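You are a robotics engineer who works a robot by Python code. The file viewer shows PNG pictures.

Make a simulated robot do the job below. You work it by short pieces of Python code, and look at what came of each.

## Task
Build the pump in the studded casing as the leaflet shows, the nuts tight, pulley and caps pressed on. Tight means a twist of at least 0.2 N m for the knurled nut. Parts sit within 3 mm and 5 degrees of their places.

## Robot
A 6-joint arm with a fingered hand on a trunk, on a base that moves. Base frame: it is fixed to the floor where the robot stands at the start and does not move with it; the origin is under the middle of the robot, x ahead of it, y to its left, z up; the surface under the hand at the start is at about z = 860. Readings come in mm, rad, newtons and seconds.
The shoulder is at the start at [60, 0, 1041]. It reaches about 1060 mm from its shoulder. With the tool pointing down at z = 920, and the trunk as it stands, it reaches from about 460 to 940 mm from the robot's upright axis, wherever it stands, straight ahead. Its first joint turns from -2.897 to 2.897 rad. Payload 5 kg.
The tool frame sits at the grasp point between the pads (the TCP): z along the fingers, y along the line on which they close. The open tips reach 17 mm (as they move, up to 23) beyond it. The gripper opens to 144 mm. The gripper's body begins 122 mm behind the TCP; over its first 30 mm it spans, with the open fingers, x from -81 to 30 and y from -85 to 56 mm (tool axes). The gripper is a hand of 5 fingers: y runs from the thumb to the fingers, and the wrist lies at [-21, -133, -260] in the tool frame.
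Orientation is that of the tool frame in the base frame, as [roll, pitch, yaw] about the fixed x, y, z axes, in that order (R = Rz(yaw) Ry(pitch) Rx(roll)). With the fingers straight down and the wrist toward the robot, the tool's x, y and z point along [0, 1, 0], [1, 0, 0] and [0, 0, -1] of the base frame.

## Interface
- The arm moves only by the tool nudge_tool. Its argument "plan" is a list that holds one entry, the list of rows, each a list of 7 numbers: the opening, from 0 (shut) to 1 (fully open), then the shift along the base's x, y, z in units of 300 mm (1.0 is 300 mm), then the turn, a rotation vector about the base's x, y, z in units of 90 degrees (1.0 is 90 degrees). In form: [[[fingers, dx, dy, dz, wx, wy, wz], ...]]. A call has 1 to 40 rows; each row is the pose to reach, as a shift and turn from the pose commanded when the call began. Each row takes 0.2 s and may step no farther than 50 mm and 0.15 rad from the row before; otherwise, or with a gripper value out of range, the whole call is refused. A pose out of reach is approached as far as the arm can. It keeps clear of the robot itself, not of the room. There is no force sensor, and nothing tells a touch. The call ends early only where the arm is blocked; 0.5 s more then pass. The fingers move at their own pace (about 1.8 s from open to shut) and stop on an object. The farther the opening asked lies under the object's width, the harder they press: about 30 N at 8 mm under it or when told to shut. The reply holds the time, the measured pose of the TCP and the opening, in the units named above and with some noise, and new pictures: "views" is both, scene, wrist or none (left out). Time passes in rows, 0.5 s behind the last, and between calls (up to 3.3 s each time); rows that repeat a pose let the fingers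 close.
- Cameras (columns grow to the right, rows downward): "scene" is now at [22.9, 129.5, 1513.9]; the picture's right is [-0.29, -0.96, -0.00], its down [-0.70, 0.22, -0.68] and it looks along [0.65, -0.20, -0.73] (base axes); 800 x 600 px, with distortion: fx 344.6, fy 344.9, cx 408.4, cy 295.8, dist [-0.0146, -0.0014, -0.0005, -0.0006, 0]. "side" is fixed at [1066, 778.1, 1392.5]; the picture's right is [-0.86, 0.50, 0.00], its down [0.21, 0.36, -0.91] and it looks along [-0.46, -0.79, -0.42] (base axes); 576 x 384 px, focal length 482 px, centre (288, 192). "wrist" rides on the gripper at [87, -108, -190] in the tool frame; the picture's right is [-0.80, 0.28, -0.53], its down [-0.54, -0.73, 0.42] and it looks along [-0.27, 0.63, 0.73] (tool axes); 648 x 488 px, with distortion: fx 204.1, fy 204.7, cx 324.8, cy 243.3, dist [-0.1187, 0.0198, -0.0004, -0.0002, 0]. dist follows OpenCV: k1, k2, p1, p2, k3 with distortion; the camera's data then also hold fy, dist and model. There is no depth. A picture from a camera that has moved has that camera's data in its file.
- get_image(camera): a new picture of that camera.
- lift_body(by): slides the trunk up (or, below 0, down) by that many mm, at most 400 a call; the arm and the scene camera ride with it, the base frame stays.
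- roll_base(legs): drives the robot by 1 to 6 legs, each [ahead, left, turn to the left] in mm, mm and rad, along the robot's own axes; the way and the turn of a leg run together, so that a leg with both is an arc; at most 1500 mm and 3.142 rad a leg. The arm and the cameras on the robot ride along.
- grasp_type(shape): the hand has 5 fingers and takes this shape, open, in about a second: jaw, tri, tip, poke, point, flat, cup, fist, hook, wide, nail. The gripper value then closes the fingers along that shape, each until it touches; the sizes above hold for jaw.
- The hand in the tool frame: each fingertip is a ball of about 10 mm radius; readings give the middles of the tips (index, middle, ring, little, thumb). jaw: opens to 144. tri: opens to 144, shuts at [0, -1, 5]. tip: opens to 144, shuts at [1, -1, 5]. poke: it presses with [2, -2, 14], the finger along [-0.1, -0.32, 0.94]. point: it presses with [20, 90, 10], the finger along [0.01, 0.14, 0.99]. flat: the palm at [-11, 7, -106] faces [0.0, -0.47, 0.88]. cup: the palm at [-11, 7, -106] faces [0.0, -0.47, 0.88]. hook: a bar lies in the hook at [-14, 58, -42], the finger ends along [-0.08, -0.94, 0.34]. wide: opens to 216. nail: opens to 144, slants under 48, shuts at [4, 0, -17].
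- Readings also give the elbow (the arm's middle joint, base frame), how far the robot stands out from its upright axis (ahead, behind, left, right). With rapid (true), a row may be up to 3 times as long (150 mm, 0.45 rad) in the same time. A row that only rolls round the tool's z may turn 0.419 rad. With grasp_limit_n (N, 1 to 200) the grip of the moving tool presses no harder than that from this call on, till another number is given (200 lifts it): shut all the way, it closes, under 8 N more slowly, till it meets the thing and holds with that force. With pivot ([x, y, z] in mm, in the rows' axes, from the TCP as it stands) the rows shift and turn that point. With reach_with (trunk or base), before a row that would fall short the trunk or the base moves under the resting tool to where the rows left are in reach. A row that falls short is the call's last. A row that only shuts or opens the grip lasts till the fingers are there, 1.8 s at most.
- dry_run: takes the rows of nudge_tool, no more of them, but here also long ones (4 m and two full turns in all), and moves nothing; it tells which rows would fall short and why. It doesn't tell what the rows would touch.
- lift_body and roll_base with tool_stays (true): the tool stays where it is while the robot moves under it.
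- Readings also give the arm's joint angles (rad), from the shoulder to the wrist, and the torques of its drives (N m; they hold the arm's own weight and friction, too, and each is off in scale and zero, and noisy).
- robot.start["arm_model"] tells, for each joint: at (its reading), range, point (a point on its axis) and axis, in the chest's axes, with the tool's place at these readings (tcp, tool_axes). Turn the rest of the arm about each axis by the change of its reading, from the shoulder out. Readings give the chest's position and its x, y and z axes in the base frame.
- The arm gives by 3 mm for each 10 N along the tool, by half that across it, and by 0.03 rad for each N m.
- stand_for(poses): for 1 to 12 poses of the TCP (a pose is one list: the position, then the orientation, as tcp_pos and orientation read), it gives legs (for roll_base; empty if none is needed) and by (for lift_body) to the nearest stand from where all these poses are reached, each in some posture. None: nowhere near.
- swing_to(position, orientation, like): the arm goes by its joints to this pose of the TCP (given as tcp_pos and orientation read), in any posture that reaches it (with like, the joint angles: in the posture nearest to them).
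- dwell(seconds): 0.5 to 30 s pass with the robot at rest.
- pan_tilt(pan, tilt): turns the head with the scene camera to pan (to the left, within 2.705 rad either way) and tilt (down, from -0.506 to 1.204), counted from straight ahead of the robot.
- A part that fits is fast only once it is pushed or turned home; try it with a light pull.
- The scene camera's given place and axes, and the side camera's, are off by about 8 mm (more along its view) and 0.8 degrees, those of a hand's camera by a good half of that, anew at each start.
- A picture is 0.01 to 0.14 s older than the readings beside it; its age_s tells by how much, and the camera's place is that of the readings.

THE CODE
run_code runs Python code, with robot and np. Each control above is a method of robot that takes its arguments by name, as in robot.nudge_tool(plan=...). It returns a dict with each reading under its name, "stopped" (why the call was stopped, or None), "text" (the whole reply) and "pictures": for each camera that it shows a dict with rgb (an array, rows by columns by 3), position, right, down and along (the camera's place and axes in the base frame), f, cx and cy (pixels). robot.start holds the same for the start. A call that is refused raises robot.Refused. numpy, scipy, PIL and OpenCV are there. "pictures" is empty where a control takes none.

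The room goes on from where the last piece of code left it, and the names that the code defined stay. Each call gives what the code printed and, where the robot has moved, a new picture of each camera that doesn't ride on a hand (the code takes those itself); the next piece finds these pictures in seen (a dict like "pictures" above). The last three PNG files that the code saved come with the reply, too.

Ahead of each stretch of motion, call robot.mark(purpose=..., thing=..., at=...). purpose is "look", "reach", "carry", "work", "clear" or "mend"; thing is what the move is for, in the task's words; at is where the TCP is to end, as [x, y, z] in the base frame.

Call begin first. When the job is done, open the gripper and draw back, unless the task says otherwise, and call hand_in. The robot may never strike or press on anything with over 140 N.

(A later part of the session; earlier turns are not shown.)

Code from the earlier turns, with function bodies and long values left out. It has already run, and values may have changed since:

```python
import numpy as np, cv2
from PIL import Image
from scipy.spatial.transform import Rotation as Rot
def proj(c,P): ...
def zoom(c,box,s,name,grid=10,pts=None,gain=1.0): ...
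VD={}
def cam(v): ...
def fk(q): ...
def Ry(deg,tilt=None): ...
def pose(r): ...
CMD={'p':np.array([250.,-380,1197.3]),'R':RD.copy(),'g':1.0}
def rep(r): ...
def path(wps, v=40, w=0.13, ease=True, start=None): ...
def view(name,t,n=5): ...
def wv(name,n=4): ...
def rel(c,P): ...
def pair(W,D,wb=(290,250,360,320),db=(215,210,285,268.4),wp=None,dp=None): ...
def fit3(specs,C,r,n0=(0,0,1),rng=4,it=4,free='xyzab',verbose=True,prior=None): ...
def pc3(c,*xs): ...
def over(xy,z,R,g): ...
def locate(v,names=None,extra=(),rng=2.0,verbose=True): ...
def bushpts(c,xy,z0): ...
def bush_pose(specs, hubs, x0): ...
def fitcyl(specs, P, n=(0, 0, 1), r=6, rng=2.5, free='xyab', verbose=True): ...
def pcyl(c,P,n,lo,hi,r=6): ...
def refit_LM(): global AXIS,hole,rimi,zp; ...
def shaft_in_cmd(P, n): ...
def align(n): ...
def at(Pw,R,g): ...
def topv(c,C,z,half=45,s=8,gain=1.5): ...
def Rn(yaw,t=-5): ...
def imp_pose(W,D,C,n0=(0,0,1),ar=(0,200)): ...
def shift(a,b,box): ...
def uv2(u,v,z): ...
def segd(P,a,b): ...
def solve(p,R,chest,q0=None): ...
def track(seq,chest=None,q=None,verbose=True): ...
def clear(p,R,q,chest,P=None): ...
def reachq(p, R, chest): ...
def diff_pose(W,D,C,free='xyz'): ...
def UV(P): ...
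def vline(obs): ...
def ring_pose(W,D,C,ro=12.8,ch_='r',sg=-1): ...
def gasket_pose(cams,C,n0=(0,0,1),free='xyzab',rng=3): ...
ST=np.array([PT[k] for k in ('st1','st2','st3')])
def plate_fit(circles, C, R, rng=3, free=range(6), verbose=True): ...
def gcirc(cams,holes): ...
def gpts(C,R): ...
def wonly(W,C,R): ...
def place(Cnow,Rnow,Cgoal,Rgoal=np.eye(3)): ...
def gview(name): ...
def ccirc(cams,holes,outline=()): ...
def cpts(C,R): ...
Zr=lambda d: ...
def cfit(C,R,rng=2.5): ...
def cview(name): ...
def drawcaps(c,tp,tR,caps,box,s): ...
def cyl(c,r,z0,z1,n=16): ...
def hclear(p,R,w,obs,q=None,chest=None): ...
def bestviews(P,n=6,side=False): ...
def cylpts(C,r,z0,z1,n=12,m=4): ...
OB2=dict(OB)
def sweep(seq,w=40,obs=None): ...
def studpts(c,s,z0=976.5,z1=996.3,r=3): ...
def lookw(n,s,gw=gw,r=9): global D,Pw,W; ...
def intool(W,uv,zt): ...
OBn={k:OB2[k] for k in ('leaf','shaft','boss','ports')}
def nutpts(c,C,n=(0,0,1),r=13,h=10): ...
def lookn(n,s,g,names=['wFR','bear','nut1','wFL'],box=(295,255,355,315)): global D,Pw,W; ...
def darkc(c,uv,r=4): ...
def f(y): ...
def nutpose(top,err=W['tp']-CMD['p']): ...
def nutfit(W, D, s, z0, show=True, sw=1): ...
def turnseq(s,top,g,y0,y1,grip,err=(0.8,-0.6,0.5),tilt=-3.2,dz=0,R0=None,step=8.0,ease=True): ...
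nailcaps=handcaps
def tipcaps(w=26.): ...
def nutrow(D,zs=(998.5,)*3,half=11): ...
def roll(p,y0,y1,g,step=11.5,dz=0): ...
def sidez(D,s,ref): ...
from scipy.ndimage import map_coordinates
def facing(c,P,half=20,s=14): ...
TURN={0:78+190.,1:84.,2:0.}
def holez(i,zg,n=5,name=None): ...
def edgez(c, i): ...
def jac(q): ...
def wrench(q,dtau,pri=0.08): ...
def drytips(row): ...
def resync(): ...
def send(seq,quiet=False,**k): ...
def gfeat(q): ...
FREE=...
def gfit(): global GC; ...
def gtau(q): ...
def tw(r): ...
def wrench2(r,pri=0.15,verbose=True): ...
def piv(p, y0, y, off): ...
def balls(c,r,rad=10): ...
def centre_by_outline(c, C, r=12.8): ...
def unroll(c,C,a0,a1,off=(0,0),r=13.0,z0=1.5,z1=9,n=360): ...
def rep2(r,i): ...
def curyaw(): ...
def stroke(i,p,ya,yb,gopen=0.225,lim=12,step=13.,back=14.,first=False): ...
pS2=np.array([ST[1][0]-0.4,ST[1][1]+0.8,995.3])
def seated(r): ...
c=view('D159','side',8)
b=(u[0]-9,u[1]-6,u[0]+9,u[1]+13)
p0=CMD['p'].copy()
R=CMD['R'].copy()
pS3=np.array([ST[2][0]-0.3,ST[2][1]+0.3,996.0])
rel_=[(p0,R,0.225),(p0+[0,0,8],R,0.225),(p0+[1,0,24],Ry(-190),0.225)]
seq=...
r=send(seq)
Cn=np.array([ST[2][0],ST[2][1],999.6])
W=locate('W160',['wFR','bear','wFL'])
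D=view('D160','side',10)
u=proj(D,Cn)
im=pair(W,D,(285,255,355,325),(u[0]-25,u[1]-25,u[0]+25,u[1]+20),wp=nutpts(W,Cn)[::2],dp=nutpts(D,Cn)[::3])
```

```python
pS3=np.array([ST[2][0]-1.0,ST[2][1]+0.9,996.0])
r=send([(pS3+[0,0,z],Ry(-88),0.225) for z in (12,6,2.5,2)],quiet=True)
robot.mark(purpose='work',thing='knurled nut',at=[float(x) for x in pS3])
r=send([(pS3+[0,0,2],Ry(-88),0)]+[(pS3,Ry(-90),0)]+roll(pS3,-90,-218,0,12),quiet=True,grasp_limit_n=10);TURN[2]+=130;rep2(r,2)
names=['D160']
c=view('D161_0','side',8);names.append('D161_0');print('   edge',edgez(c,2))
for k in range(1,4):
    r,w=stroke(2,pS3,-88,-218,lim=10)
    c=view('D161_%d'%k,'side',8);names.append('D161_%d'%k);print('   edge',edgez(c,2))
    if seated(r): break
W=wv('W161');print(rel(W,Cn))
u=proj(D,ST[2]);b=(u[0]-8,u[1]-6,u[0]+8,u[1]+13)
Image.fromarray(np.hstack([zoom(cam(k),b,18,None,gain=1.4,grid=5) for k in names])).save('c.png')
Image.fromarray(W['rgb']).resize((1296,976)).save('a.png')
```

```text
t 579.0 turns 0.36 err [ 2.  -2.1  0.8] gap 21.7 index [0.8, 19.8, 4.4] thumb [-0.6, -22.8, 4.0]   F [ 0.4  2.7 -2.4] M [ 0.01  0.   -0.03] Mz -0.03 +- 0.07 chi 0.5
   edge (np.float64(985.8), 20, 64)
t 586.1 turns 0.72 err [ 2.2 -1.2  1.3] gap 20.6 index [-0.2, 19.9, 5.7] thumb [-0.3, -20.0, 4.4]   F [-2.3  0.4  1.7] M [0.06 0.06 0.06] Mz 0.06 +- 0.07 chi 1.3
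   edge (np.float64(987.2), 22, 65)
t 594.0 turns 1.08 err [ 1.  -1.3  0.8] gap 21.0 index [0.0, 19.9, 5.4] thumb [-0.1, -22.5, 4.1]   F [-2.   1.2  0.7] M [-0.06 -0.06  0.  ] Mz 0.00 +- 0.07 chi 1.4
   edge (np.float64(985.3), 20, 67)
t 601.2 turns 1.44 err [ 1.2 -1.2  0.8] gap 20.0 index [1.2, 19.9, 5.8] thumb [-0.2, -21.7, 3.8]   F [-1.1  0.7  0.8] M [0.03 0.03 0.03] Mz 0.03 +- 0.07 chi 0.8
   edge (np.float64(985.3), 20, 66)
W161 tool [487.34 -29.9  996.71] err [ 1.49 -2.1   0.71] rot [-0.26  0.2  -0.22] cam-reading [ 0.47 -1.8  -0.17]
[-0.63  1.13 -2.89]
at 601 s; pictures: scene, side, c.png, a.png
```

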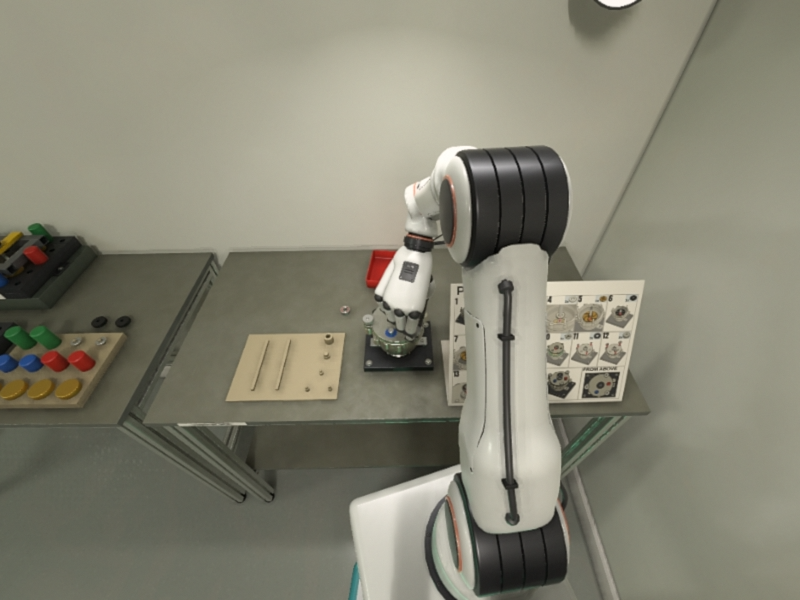

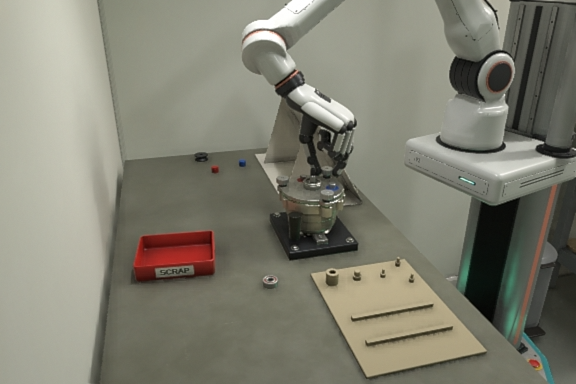

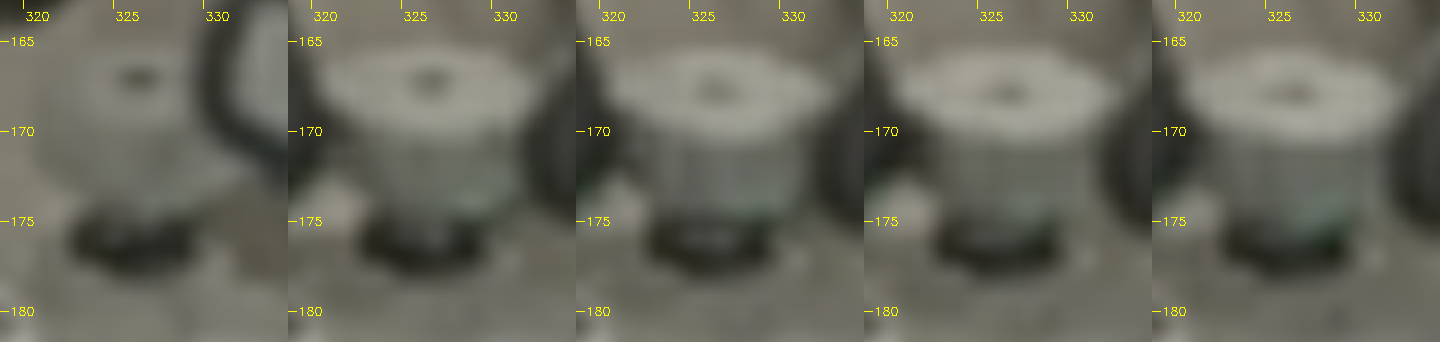

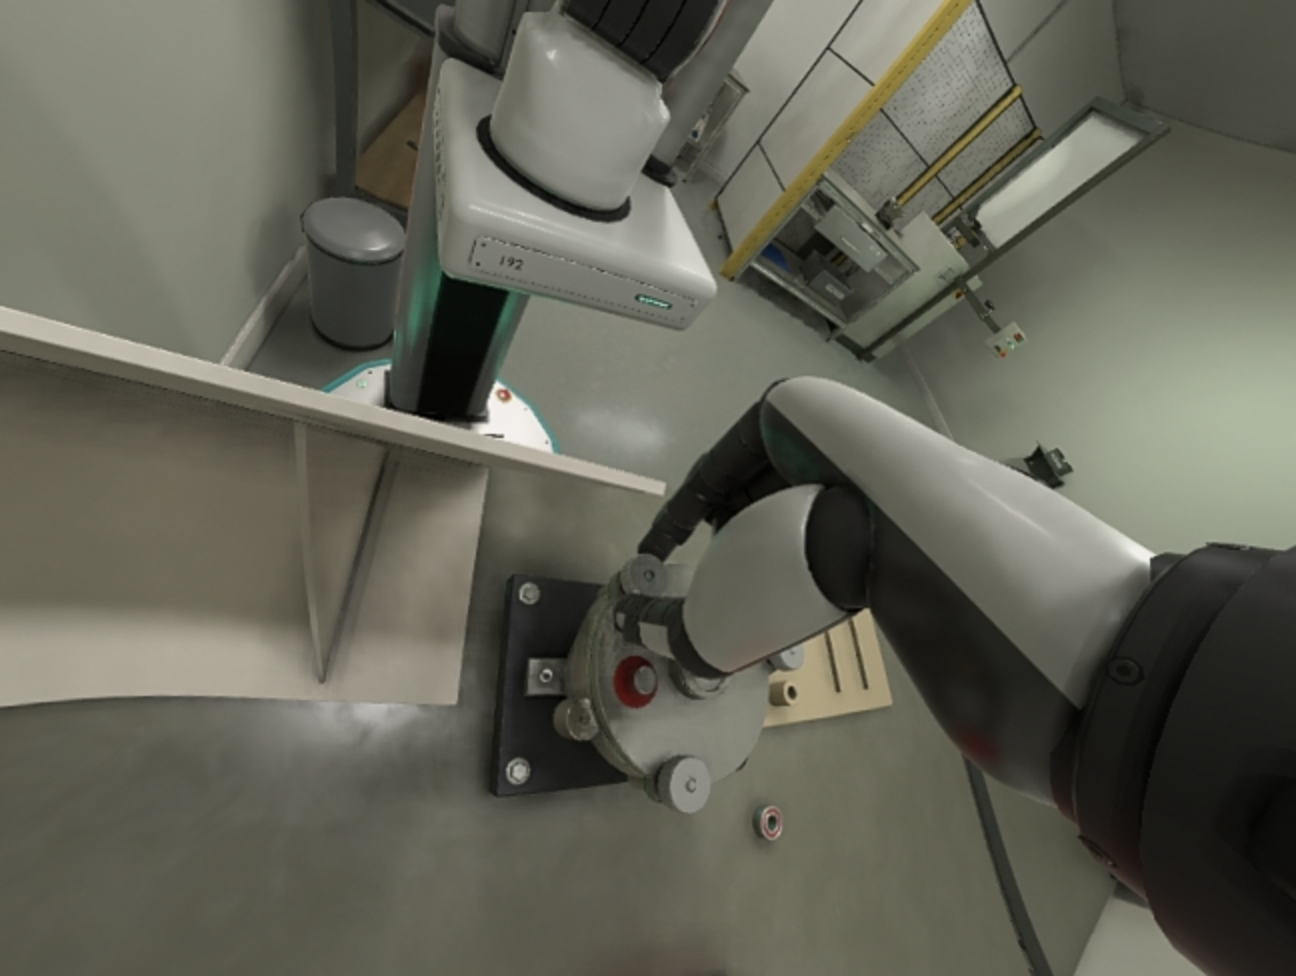

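```python
pS3=np.array([ST[2][0]-1.2,ST[2][1]+1.3,995.4])
names=['D161_3']
for k in range(8):
    r,w=stroke(2,pS3,-88,-218,lim=10)
    c=view('D162_%d'%k,'side',6);names.append('D162_%d'%k);print('   edge',edgez(c,2))
    if seated(r) or w[5]<-0.17: break
W=wv('W162');print(rel(W,Cn))
u=proj(D,ST[2]);b=(u[0]-7,u[1]-5,u[0]+7,u[1]+12)
ims=[zoom(cam(k),b,21,None,gain=1.4,grid=5,pts=nutpts(cam(k),[ST[2][0],ST[2][1],994.4])[:45:2]) for k in names]
while len(ims)<10: ims.append(ims[0]*0)
Image.fromarray(np.vstack([np.hstack(ims[:5]),np.hstack(ims[5:10])])).save('c.png')
```

```text
t 608.1 turns 1.81 err [2.1 0.2 1.4] gap 20.0 index [1.1, 17.3, 4.1] thumb [0.0, -21.3, 3.8]   F [-3.8  0.8  1.4] M [-0.    0.    0.05] Mz 0.05 +- 0.07 chi 0.6
   edge (np.float64(985.5), 17, 66)
t 615.4 turns 2.17 err [ 1.6 -2.   0.6] gap 27.3 index [0.9, 21.4, 3.7] thumb [0.0, -21.3, 3.8]   F [-4.8  3.7  0.5] M [0.07 0.03 0.06] Mz 0.06 +- 0.07 chi 2.7
   edge (np.float64(985.1), 14, 66)
t 621.9 turns 2.53 err [ 2.  -0.1  1.6] gap 21.9 index [1.4, 18.7, 5.3] thumb [0.3, -22.2, 4.9]   F [-4.5  3.7  0.9] M [ 0.03 -0.    0.01] Mz 0.01 +- 0.07 chi 2.2
   edge (np.float64(984.6), 16, 64)
t 629.4 turns 2.89 err [ 3.  -1.5  0.8] gap 23.5 index [0.9, 22.5, 4.9] thumb [-0.2, -20.5, 5.5]   F [-4.6  2.2  0.9] M [ 0.05  0.05 -0.01] Mz -0.01 +- 0.07 chi 1.1
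   edge (np.float64(984.5), 16, 67)
t 636.9 turns 3.25 err [ 2.  -0.5  0.3] gap 21.6 index [1.1, 17.0, 3.8] thumb [-1.0, -18.5, 3.7]   F [-4.7  2.4  2.8] M [0.07 0.08 0.  ] Mz 0.00 +- 0.07 chi 1.7
   edge (np.float64(983.7), 22, 66)
t 644.4 turns 3.61 err [ 3.3 -2.   2. ] gap 21.0 index [0.6, 20.5, 4.3] thumb [-1.0, -18.5, 3.7]   F [-5.9  1.1  0.6] M [ 0.   -0.03  0.01] Mz 0.01 +- 0.07 chi 2.3
   edge (np.float64(984.3), 18, 67)
t 651.5 turns 3.97 err [ 3.  -1.9  2. ] gap 23.5 index [0.6, 20.5, 4.3] thumb [-1.8, -19.5, 2.9]   F [-4.2  0.8  1. ] M [-0.01 -0.04  0.03] Mz 0.03 +- 0.07 chi 1.8
   edge (np.float64(983.8), 23, 64)
t 658.4 turns 4.33 err [3.4 1.9 0.6] gap 22.4 index [0.4, 19.4, 4.4] thumb [-2.1, -19.6, 4.1]   F [-10.6  -5.5   0.6] M [-0.05 -0.06  0.02] Mz 0.02 +- 0.07 chi 1.3
   edge (np.float64(983.9), 22, 60)
W162 tool [489.29 -26.22 996.38] err [3.64 1.17 0.98] rot [-0.37 -0.04 -0.01] cam-reading [ 0.39 -1.45  0.75]
[ 3.47  0.39 -3.21]
at 658 s; pictures: scene, side, c.png
```

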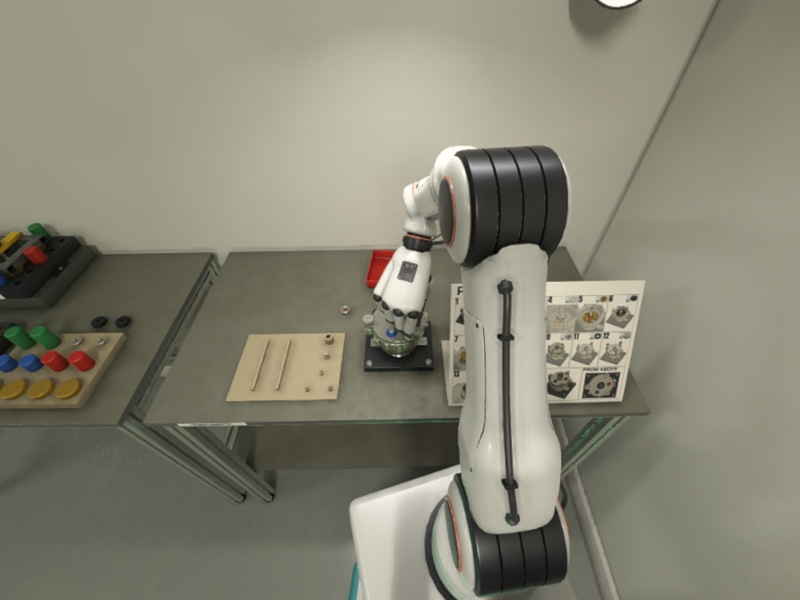

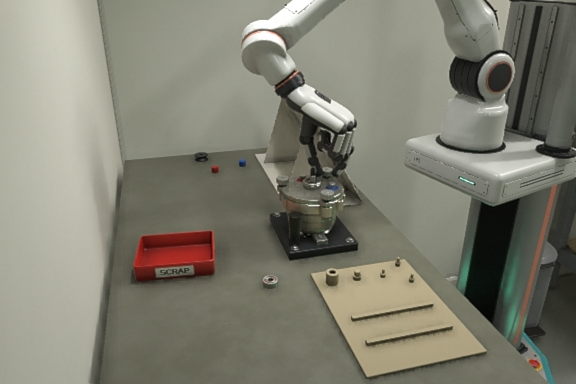

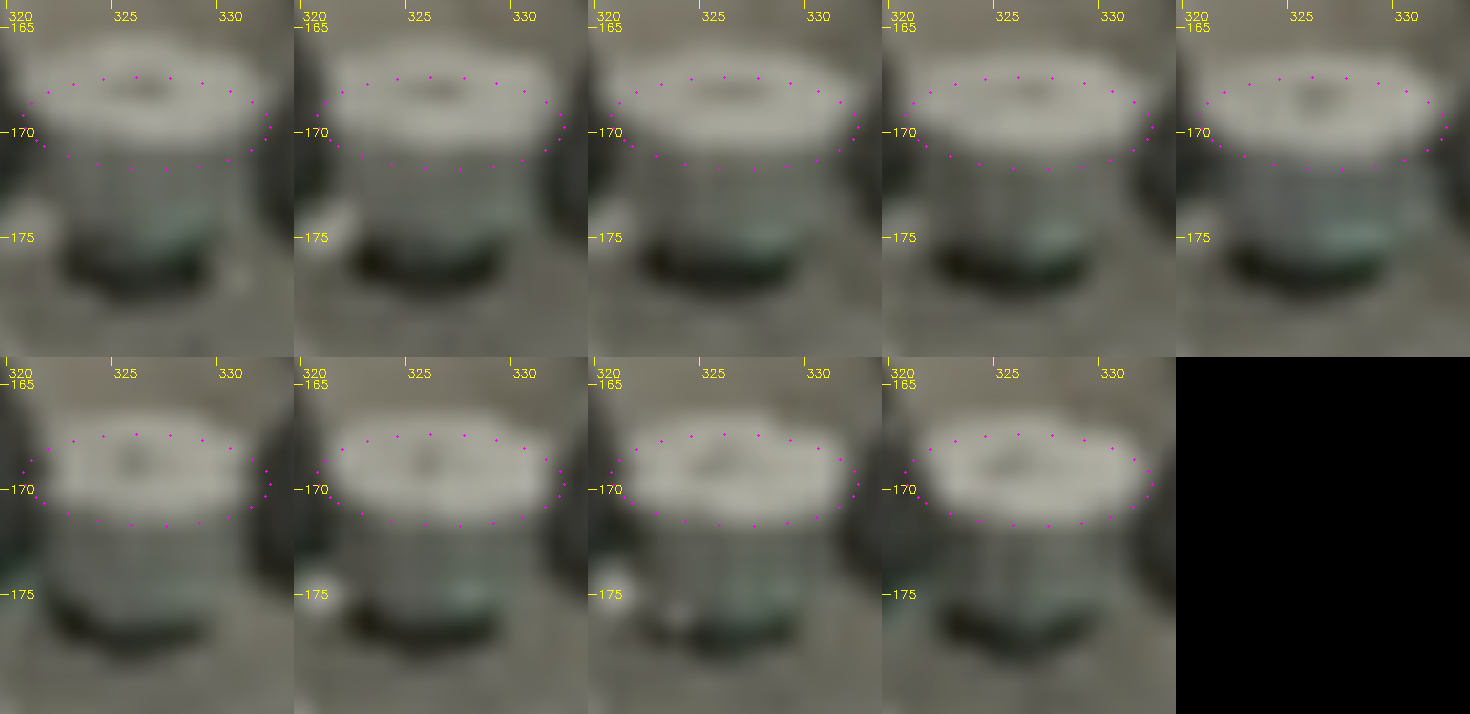

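```python
fr=[robot.get_image(camera='wrist') for i in range(10)]
print([f['taken'] for f in fr],fr[0]['text'][:300])
ims=[zoom(f['pictures']['wrist'],(303,268,343,313),7,None,gain=1.7,grid=0) for f in fr]
Image.fromarray(np.vstack([np.hstack(ims[:5]),np.hstack(ims[5:])])).save('a.png')
G=np.array([f['pictures']['wrist']['rgb'].astype(float).mean(2) for f in fr])
print(G[:,265:315,300:345].std(0).max(),G[:,100:150,100:145].std(0).max())
print(robot.start['text'][:3000])
```

```text
['', '', '', '', '', '', '', '', '', ''] taken
3.8397048497681885 4.155451573268276
time: 0.0
tcp_pos: [249.9, -380.0, 1197.3]
orientation: [3.141, 0.0, 1.571]
finger_gap: 143.7
shape: jaw
fingertips: [[8.8, 80.7, 4.8], [-15.5, 82.2, 6.2], [-39.0, 83.2, 0.2], [-61.1, 79.8, -26.0], [0.3, -82.6, 3.1]]
joint angles: [1.429, -0.115, 0.0, 1.632, 0.052, 1.854, -2.012]
joint torques: [-0.36, -14.18, 0.07, -15.68, 2.7, 1.1, -0.05]
elbow: [61.4, 3.3, 1397.1]
trunk travel left (down, up): [-450.0, 140.0]
robot x, y, heading: [-1.5, 2.6, -0.0]
stands out: [358.0, 319.0, 319.0, 470.0]
chest position: [-0.3, 0.5, 1040.3]
chest axes: [[1.0, 0.0, 0.0001], [0.0, 1.0, 0.0005], [-0.0001, -0.0005, 1.0]]
head pan, tilt: [-0.298, 0.819]
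at 658 s; pictures: a.png
```

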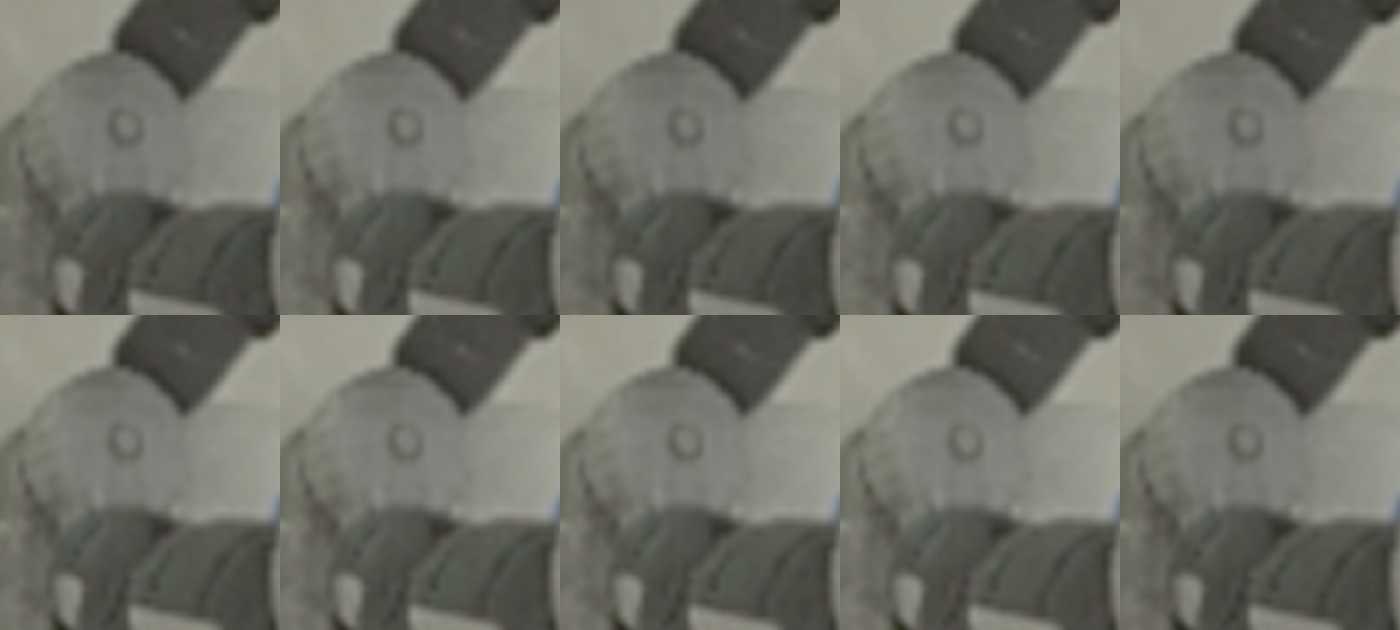

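```python
def topface(c,i):
    s=ST[i];u=proj(c,[s[0],s[1],996.5]);g=c['rgb'].astype(float).mean(2)
    v=np.arange(u[1]-5.5,u[1]+5.5,0.05);pr=np.mean([map_coordinates(g,[v,0*v+u[0]+du],order=3) for du in (-3,-2.5,2.5,3)],0)
    pk=np.percentile(pr,75);a=pr[:15].mean();b=pr[-15:].mean()
    k=np.argmax(pr>(pk+a)/2);j=len(pr)-1-np.argmax(pr[::-1]>(pk+b)/2)
    vm=(v[k]+v[j])/2;zs=np.arange(985,1005,.05);vv=proj(c,np.c_[0*zs+s[0],0*zs+s[1],zs])[:,1]
    return round(v[k],2),round(v[j],2),round(zs[np.argmin(abs(vv-vm))],2)
for k in ['D144','D156']+['D161_%d'%i for i in range(4)]+['D162_%d'%i for i in range(8)]: print(k,topface(cam(k),2))
for k in ('D134','D144','D160','D161_0','D162_7'): print(k,'st2',topface(cam(k),1),'st1',topface(cam(k),0))
W=locate('W162',['wFR','bear','wFL','wBL']) if False else cam('W162')
ims=[]
for v,i in (('W161',1),('W162',1),('W160',1),('W160',0),('W162',2)):
    im,px,el=facing(cam(v),np.array([ST[i][0],ST[i][1],991.]),18,9);cv2.putText(im,'%s st%d el%d'%(v,i+1,el),(2,14),0,0.5,(255,255,0),1);ims.append(im)
Image.fromarray(np.hstack(ims)).save('a.png')
```

```text
D144 (np.float64(165.38), np.float64(169.63), np.float64(999.15))
D156 (np.float64(165.43), np.float64(169.78), np.float64(998.95))
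D161_0 (np.float64(165.58), np.float64(169.78), np.float64(998.75))
D161_1 (np.float64(165.73), np.float64(170.03), np.float64(998.3))
D161_2 (np.float64(165.78), np.float64(170.13), np.float64(998.1))
D161_3 (np.float64(166.03), np.float64(170.33), np.float64(997.55))
D162_0 (np.float64(166.28), np.float64(170.43), np.float64(997.15))
D162_1 (np.float64(166.38), np.float64(170.53), np.float64(996.9))
D162_2 (np.float64(166.48), np.float64(170.58), np.float64(996.75))
D162_3 (np.float64(166.53), np.float64(170.73), np.float64(996.5))
D162_4 (np.float64(166.73), np.float64(170.88), np.float64(996.1))
D162_5 (np.float64(166.73), np.float64(171.08), np.float64(995.85))
D162_6 (np.float64(167.03), np.float64(171.23), np.float64(995.3))
D162_7 (np.float64(166.98), np.float64(171.18), np.float64(995.45))
D134 st2 (np.float64(173.48), np.float64(178.23), np.float64(998.6)) st1 (np.float64(188.38), np.float64(195.98), np.float64(993.75))
D144 st2 (np.float64(171.28), np.float64(175.68), np.float64(1004.05)) st1 (np.float64(187.58), np.float64(192.93), np.float64(997.95))
D160 st2 (np.float64(175.08), np.float64(179.73), np.float64(995.05)) st1 (np.float64(189.23), np.float64(194.68), np.float64(994.25))
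D161_0 st2 (np.float64(173.58), np.float64(179.83), np.float64(996.65)) st1 (np.float64(189.23), np.float64(194.68), np.float64(994.25))
D162_7 st2 (np.float64(174.03), np.float64(179.78), np.float64(996.2)) st1 (np.float64(189.23), np.float64(194.68), np.float64(994.25))
at 658 s; pictures: a.png
```

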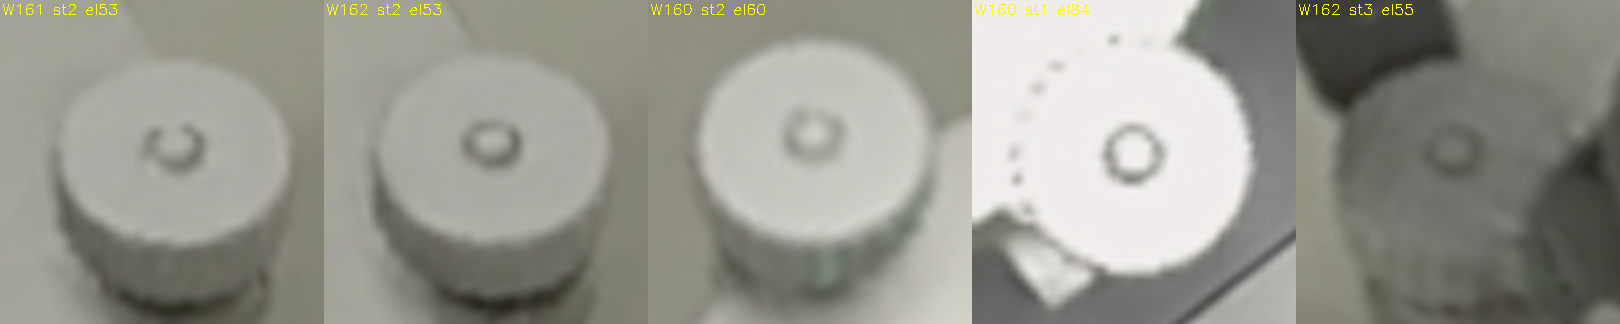

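```python
for i in range(3): OB2['st%d'%(i+1)]=cylpts(ST[i],13,982,995.5,16,3)
p0=CMD['p'].copy();R=CMD['R'].copy()
rel_=[(p0,R,0.225),(p0+[0,0,8],R,0.225),(p0+[-1,1,24],Ry(-215),0.225)]
RA=Rn(-168,-3.2);pA=np.array([ST[0][0]-4,ST[0][1]+6,1035])
seq=path([((490,20,1040),Ry(-200),0.3),(pA,RA,0.45)],v=30,w=0.14,start=rel_[-1])
sweep(rel_+seq,45,OBn)
robot.mark(purpose='clear',thing='knurled nut',at=[float(x) for x in rel_[-1][0]])
send(rel_,quiet=True)
robot.mark(purpose='reach',thing='knurled nut',at=[float(ST[0][0]),float(ST[0][1]),973.])
r=send(seq);FREE.append((r['joint angles'],r['joint torques']))
r=robot.grasp_type(shape='nail');rep(r);CMD['g']=1.0;handcaps=nailcaps
gN=np.array([2.5,-1.6,-21.8])
pg=at([ST[0][0],ST[0][1],995.0],RA,gN)-[1.2,-0.8,0.6]
seq=path([(pg+[0,1,42],RA,0.42),(pg+[0,0,26],RA,0.25),(pg+[0,0,16],RA,0.24),(pg,RA,0.24)],v=13)
r=send(seq);wrench2(r);FREE.append((r['joint angles'],r['joint torques']))
Cn=np.array([ST[0][0],ST[0][1],994.6])
wv('W163');W=locate('W163',['wFR','bear']);D=view('D163','side',8);print(rel(W,Cn))
u=proj(D,Cn)
im=pair(W,D,(305,255,360,310),(u[0]-25,u[1]-18,u[0]+25,u[1]+20),wp=nutpts(W,Cn)[::2],dp=nutpts(D,Cn)[::3])
Image.fromarray(im).save('a.png');Image.fromarray(nutrow(D,(994.4,994.8,995.2))).save('b.png')
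```

```text
11 rows {'leaf': (40, 1), 'shaft': (14, 5), 'boss': (26, 0), 'ports': (11, 0)} q [-0.2   0.67  0.    1.33 -0.87  2.33  2.27] step 0.12
t 662.7 stop None tcp [ 550.5   75.7 1036.4] err [-0.28  0.26  1.4 ] rot err(deg) [-0.31  0.09  0.02] gap 61.9
  tips [[-0.3, 41.9, 6.3], [-12.2, -4.4, -66.0], [-35.2, -9.7, -79.3], [-50.8, -10.5, -88.4], [-0.1, -42.8, 3.6]]
  q [-0.199, 0.679, 0.0, 1.314, -0.881, 2.346, 2.264] tau [-0.23, -27.92, -0.11, -12.76, -0.03, 1.59, -0.02] chest [1.6, 1.7, 1171.1]
t 663.6 stop None tcp [ 550.5   75.8 1036.3] err [-0.28  0.36  1.3 ] rot err(deg) [-0.31  0.09  0.02] gap 144.2
  tips [[0.8, 81.0, 3.8], [-12.2, -4.4, -66.0], [-35.2, -9.7, -79.3], [-50.8, -10.5, -88.4], [0.0, -81.0, 3.2]]
  q [-0.199, 0.679, 0.0, 1.316, -0.881, 2.346, 2.264] tau [-0.43, -28.41, 0.31, -12.73, -0.06, 1.51, -0.02] chest [1.6, 1.7, 1171.1]
t 666.1 stop None tcp [551.1  70.9 971.8] err [ 0.79 -1.2  -0.92] rot err(deg) [-0.49  0.12 -0.15] gap 36.8
  tips [[3.0, 28.8, -15.5], [-12.2, -4.4, -66.0], [-34.9, -10.0, -77.4], [-51.1, -11.5, -88.6], [1.5, -32.2, -18.0]]
  q [-0.194, 0.75, 0.0, 1.363, -0.759, 2.149, 2.388] tau [-0.18, -29.27, 0.0, -11.39, 0.03, 1.62, -0.01] chest [1.7, 1.7, 1171.2]
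   F [-0.1 -0.1 -0.6] M [ 0.02 -0.05  0.01] Mz 0.01 +- 0.07 chi 1.4
W163 tool [551.29  70.57 971.97] err [ 0.98 -1.53 -0.76] rot [-0.47  0.1  -0.15] cam-reading [ 0.38 -0.66  0.33]
W163 located by 1 d [ 2.61 -3.24 -2.29 -0.01  0.01 -0.02] res 0.1 tool [549.98  70.05 976.5 ] err [-0.33 -2.05  3.78]
[  1.72  -3.49 -18.32]
at 666 s; pictures: scene, side, a.png, b.png
```

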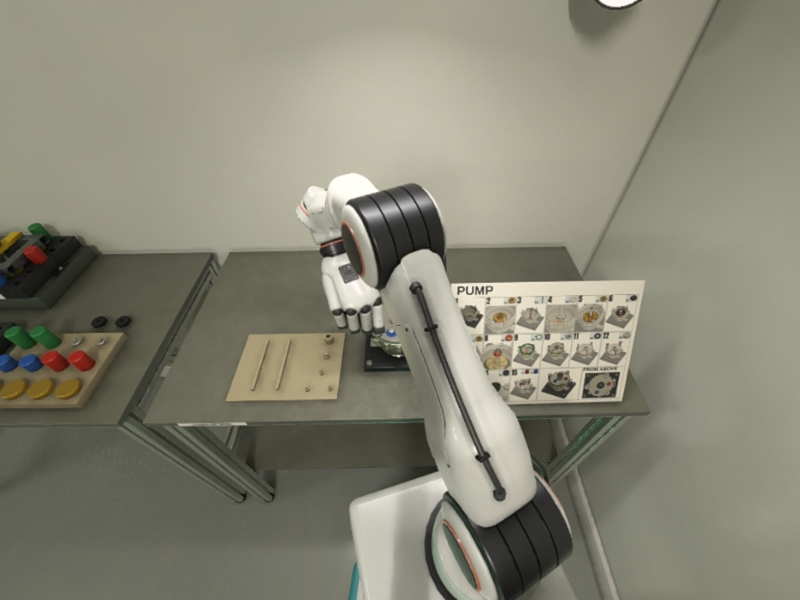

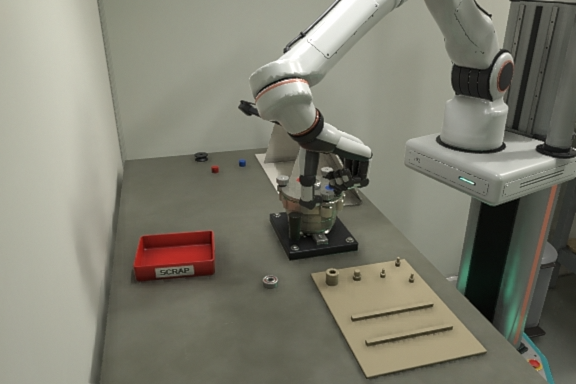

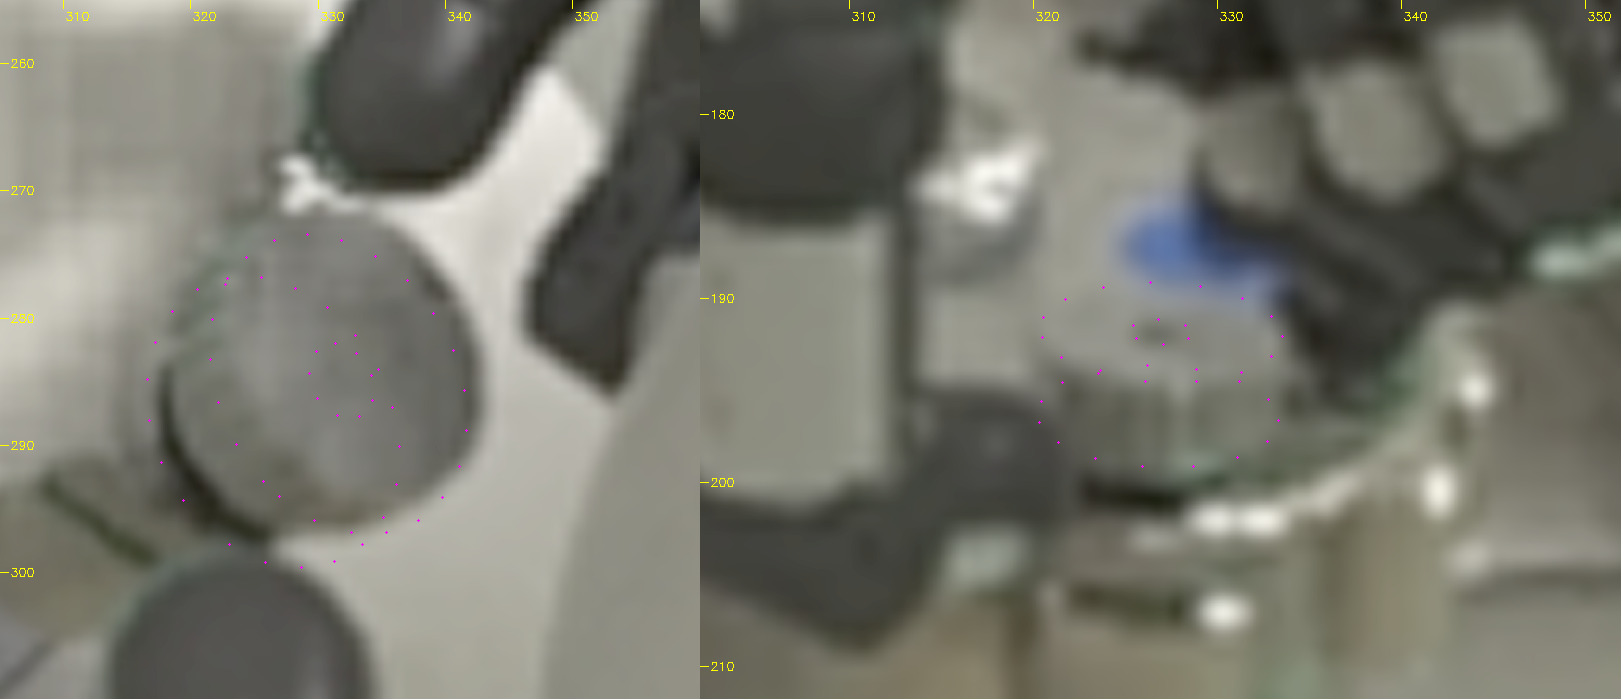

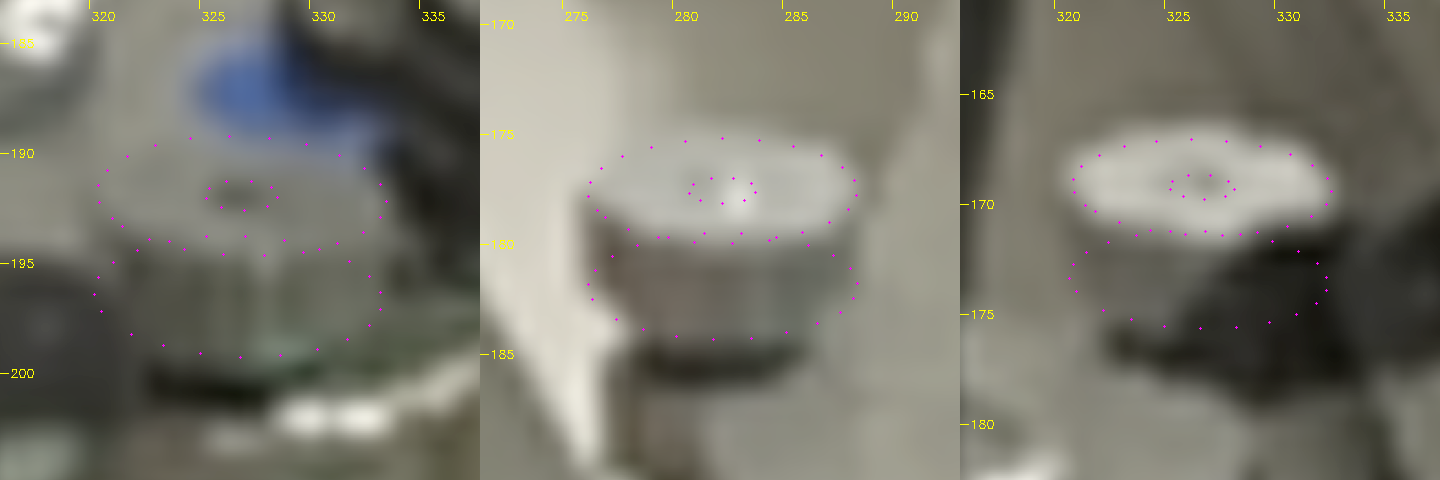

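```python
VD['W163']=np.zeros(6)
wv('W164',6)
robot.mark(purpose='work',thing='knurled nut on stud 1: final twist',at=[float(x) for x in CMD['p']])
r=send([(CMD['p'],CMD['R'],0.0)]*2,True,grasp_limit_n=22);rep2(r,0)
wv('W165',6)
print(gN, CMD['p']+CMD['R']@gN)
Image.fromarray(np.hstack([zoom(cam('W164'),(285,240,365,320),8,None,gain=1.5),zoom(cam('W165'),(285,240,365,320),8,None,gain=1.5)])).save('a.png')
```

```text
W164 tool [551.29  70.57 971.97] err [ 0.98 -1.53 -0.76] rot [-0.47  0.1  -0.15] cam-reading [ 0.38 -0.66  0.33]
t 667.8 turns 5.01 err [ 1.  -1.  -1.1] gap 18.5 index [4.3, 16.7, -16.1] thumb [3.6, -23.7, -18.2]   F [ 0.3 -0.9  1.5] M [ 0.02 -0.05  0.05] Mz 0.05 +- 0.07 chi 1.2
W165 tool [551.47  70.25 972.04] err [ 1.16 -1.85 -0.69] rot [-0.29  0.08 -0.23] cam-reading [ 0.35 -1.7   0.88]
[  2.5  -1.6 -21.8] [553.58  70.24 994.4 ]
at 668 s; pictures: scene, side, a.png
```

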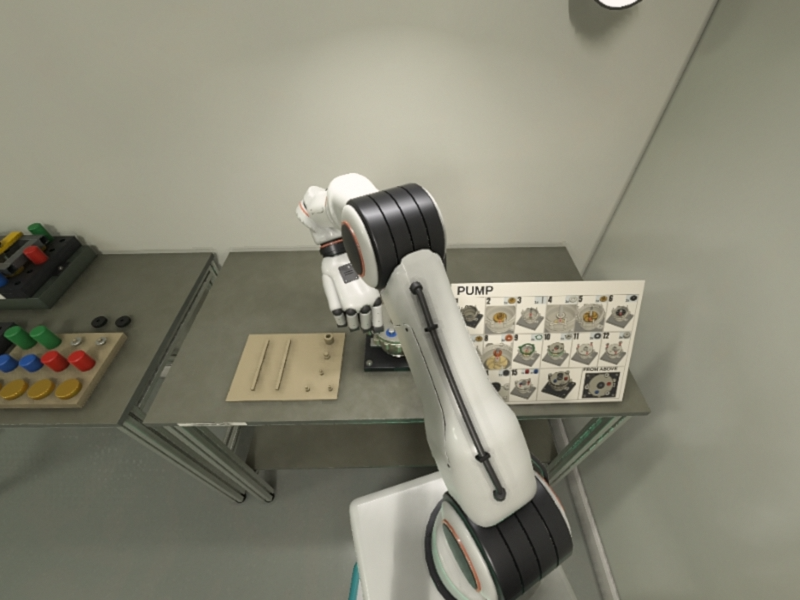

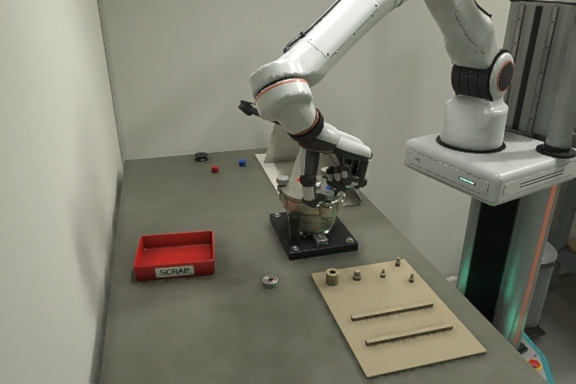

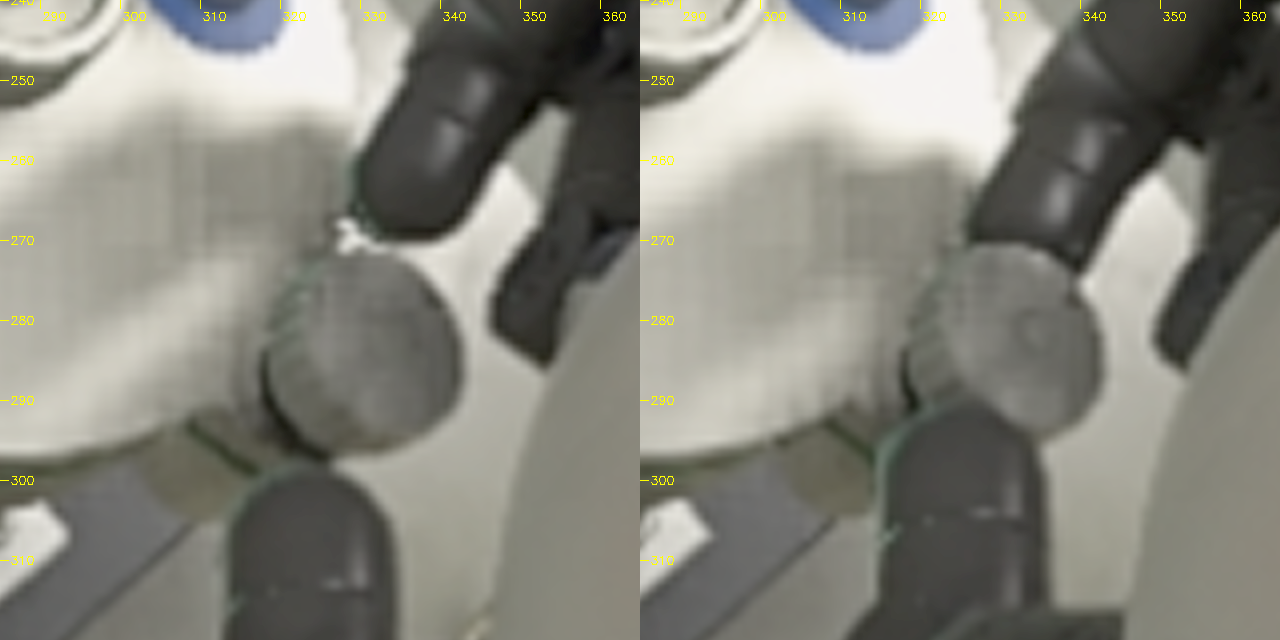

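```python
gS=CMD['R'].T@(np.r_[ST[0][:2],994.4]-CMD['p']-np.array([0.8,-0.6,0.5]));print(gS)
yy=-168
for k in range(3):
    seq=turnseq(ST[0],994.4,gN,yy,yy-8,0.0,err=(ST[0][0]-(CMD['p']+CMD['R']@gN)[0],ST[0][1]-(CMD['p']+CMD['R']@gN)[1],994.4-(CMD['p']+CMD['R']@gN)[2]),step=8,ease=True)
    r=send(seq,True);yy-=8;w=rep2(r,0);print(r['joint torques'],r['joint angles'][6])
    if w[5]<-0.33: break
wv('W166',6)
Image.fromarray(np.hstack([zoom(cam('W165'),(285,240,365,320),8,None,gain=1.5),zoom(cam('W166'),(285,240,365,320),8,None,gain=1.5)])).save('a.png')
```

```text
[  2.78  -1.98 -21.32]
t 668.6 turns 5.01 err [ 1.4 -2.3 -0.5] gap 18.1 index [4.3, 16.7, -16.1] thumb [0.2, -23.1, -17.3]   F [4.  2.7 2.6] M [-0.01  0.04 -0.09] Mz -0.09 +- 0.07 chi 1.1
[-1.38, -31.21, -0.08, -14.32, 0.77, 1.79, -0.07] 2.471
t 669.4 turns 5.01 err [ 0.4 -0.   0.3] gap 17.4 index [4.3, 16.7, -16.1] thumb [-0.2, -23.2, -18.2]   F [3.1 1.9 2.6] M [-0.02 -0.01 -0.16] Mz -0.16 +- 0.07 chi 0.5
[-1.09, -31.34, -0.03, -13.78, 0.99, 2.05, 0.03] 2.569
t 670.6 turns 5.01 err [0.2 0.1 0.7] gap 17.4 index [4.6, 17.0, -16.5] thumb [-0.2, -23.2, -18.2]   F [0.6 2.  3.2] M [-0.02  0.05 -0.33] Mz -0.33 +- 0.07 chi 2.2
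[-1.27, -30.47, -0.08, -13.15, 1.4, 2.94, 0.22] 2.677
W166 tool [552.09  73.02 972.73] err [ 0.74 -0.26  0.  ] rot [-0.35  0.06  0.71] cam-reading [ 0.97 -0.77 -1.35]
at 671 s; pictures: scene, side, a.png
```

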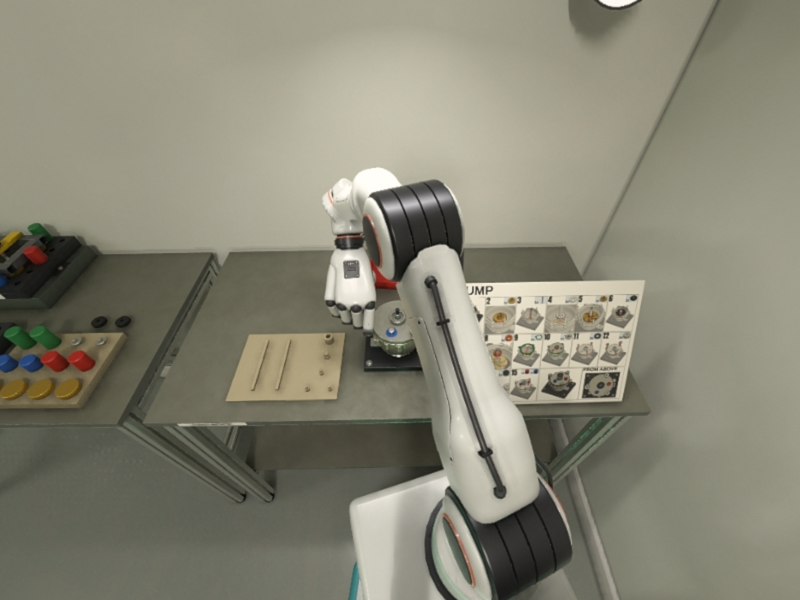

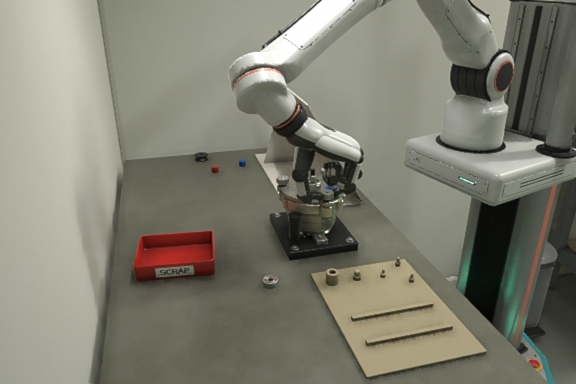

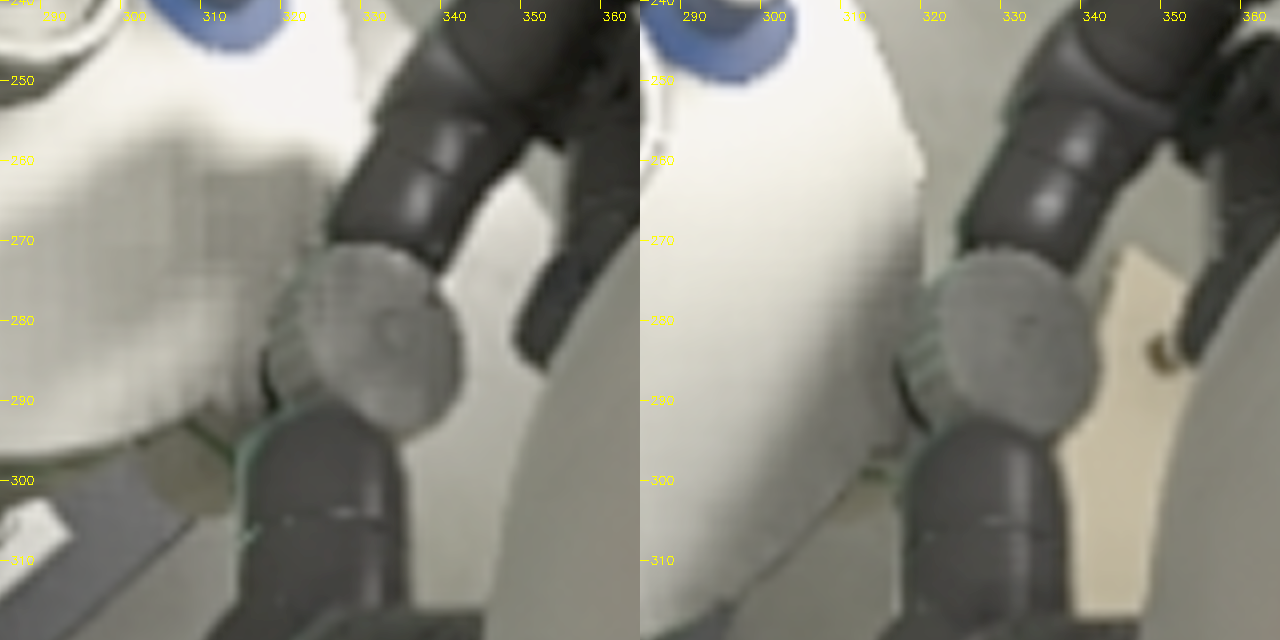

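```python
def twist(i,top,g,y0,y1,tilt=-3.2,dz=0):
    Pn=CMD['p']+CMD['R']@g
    seq=turnseq(ST[i],top,g,y0,y1,0.0,err=(ST[i][0]-Pn[0],ST[i][1]-Pn[1],top-Pn[2]),step=8,ease=True,tilt=tilt,dz=dz)
    r=send(seq,True);w=rep2(r,i);print(r['joint torques'],r['joint angles'][6],'yaw lag',np.degrees(Rot.from_matrix(pose(r)[1]@CMD['R'].T).as_rotvec()).round(2));return r,w
r,w=twist(0,994.4,gN,-192,-199)
for k in range(4):
    g=robot.get_image(camera='wrist')
    if 'joint torques' in g: wrench2(g)
print(g.keys())
wv('W167',6)
Image.fromarray(np.hstack([zoom(cam('W166'),(285,240,365,320),8,None,gain=1.5),zoom(cam('W167'),(285,240,365,320),8,None,gain=1.5)])).save('a.png')
```

```text
t 671.4 turns 5.01 err [ 1.4  4.5 -0.2] gap 16.8 index [5.0, 16.3, -16.4] thumb [2.1, -23.8, -18.0]   F [-4.7 -6.9  3.6] M [ 0.01  0.03 -0.07] Mz -0.07 +- 0.07 chi 0.6
[2.87, -29.76, 0.12, -10.44, -0.91, 2.77, 0.55] 2.784 yaw lag [-0.42  0.01  0.54]
dict_keys(['stopped', 'text', 'taken', 'pictures'])
W167 tool [553.39  77.06 972.75] err [1.65 3.54 0.03] rot [-0.39 -0.01  0.55] cam-reading [ 0.58 -1.87  0.5 ]
at 671 s; pictures: scene, side, a.png
```

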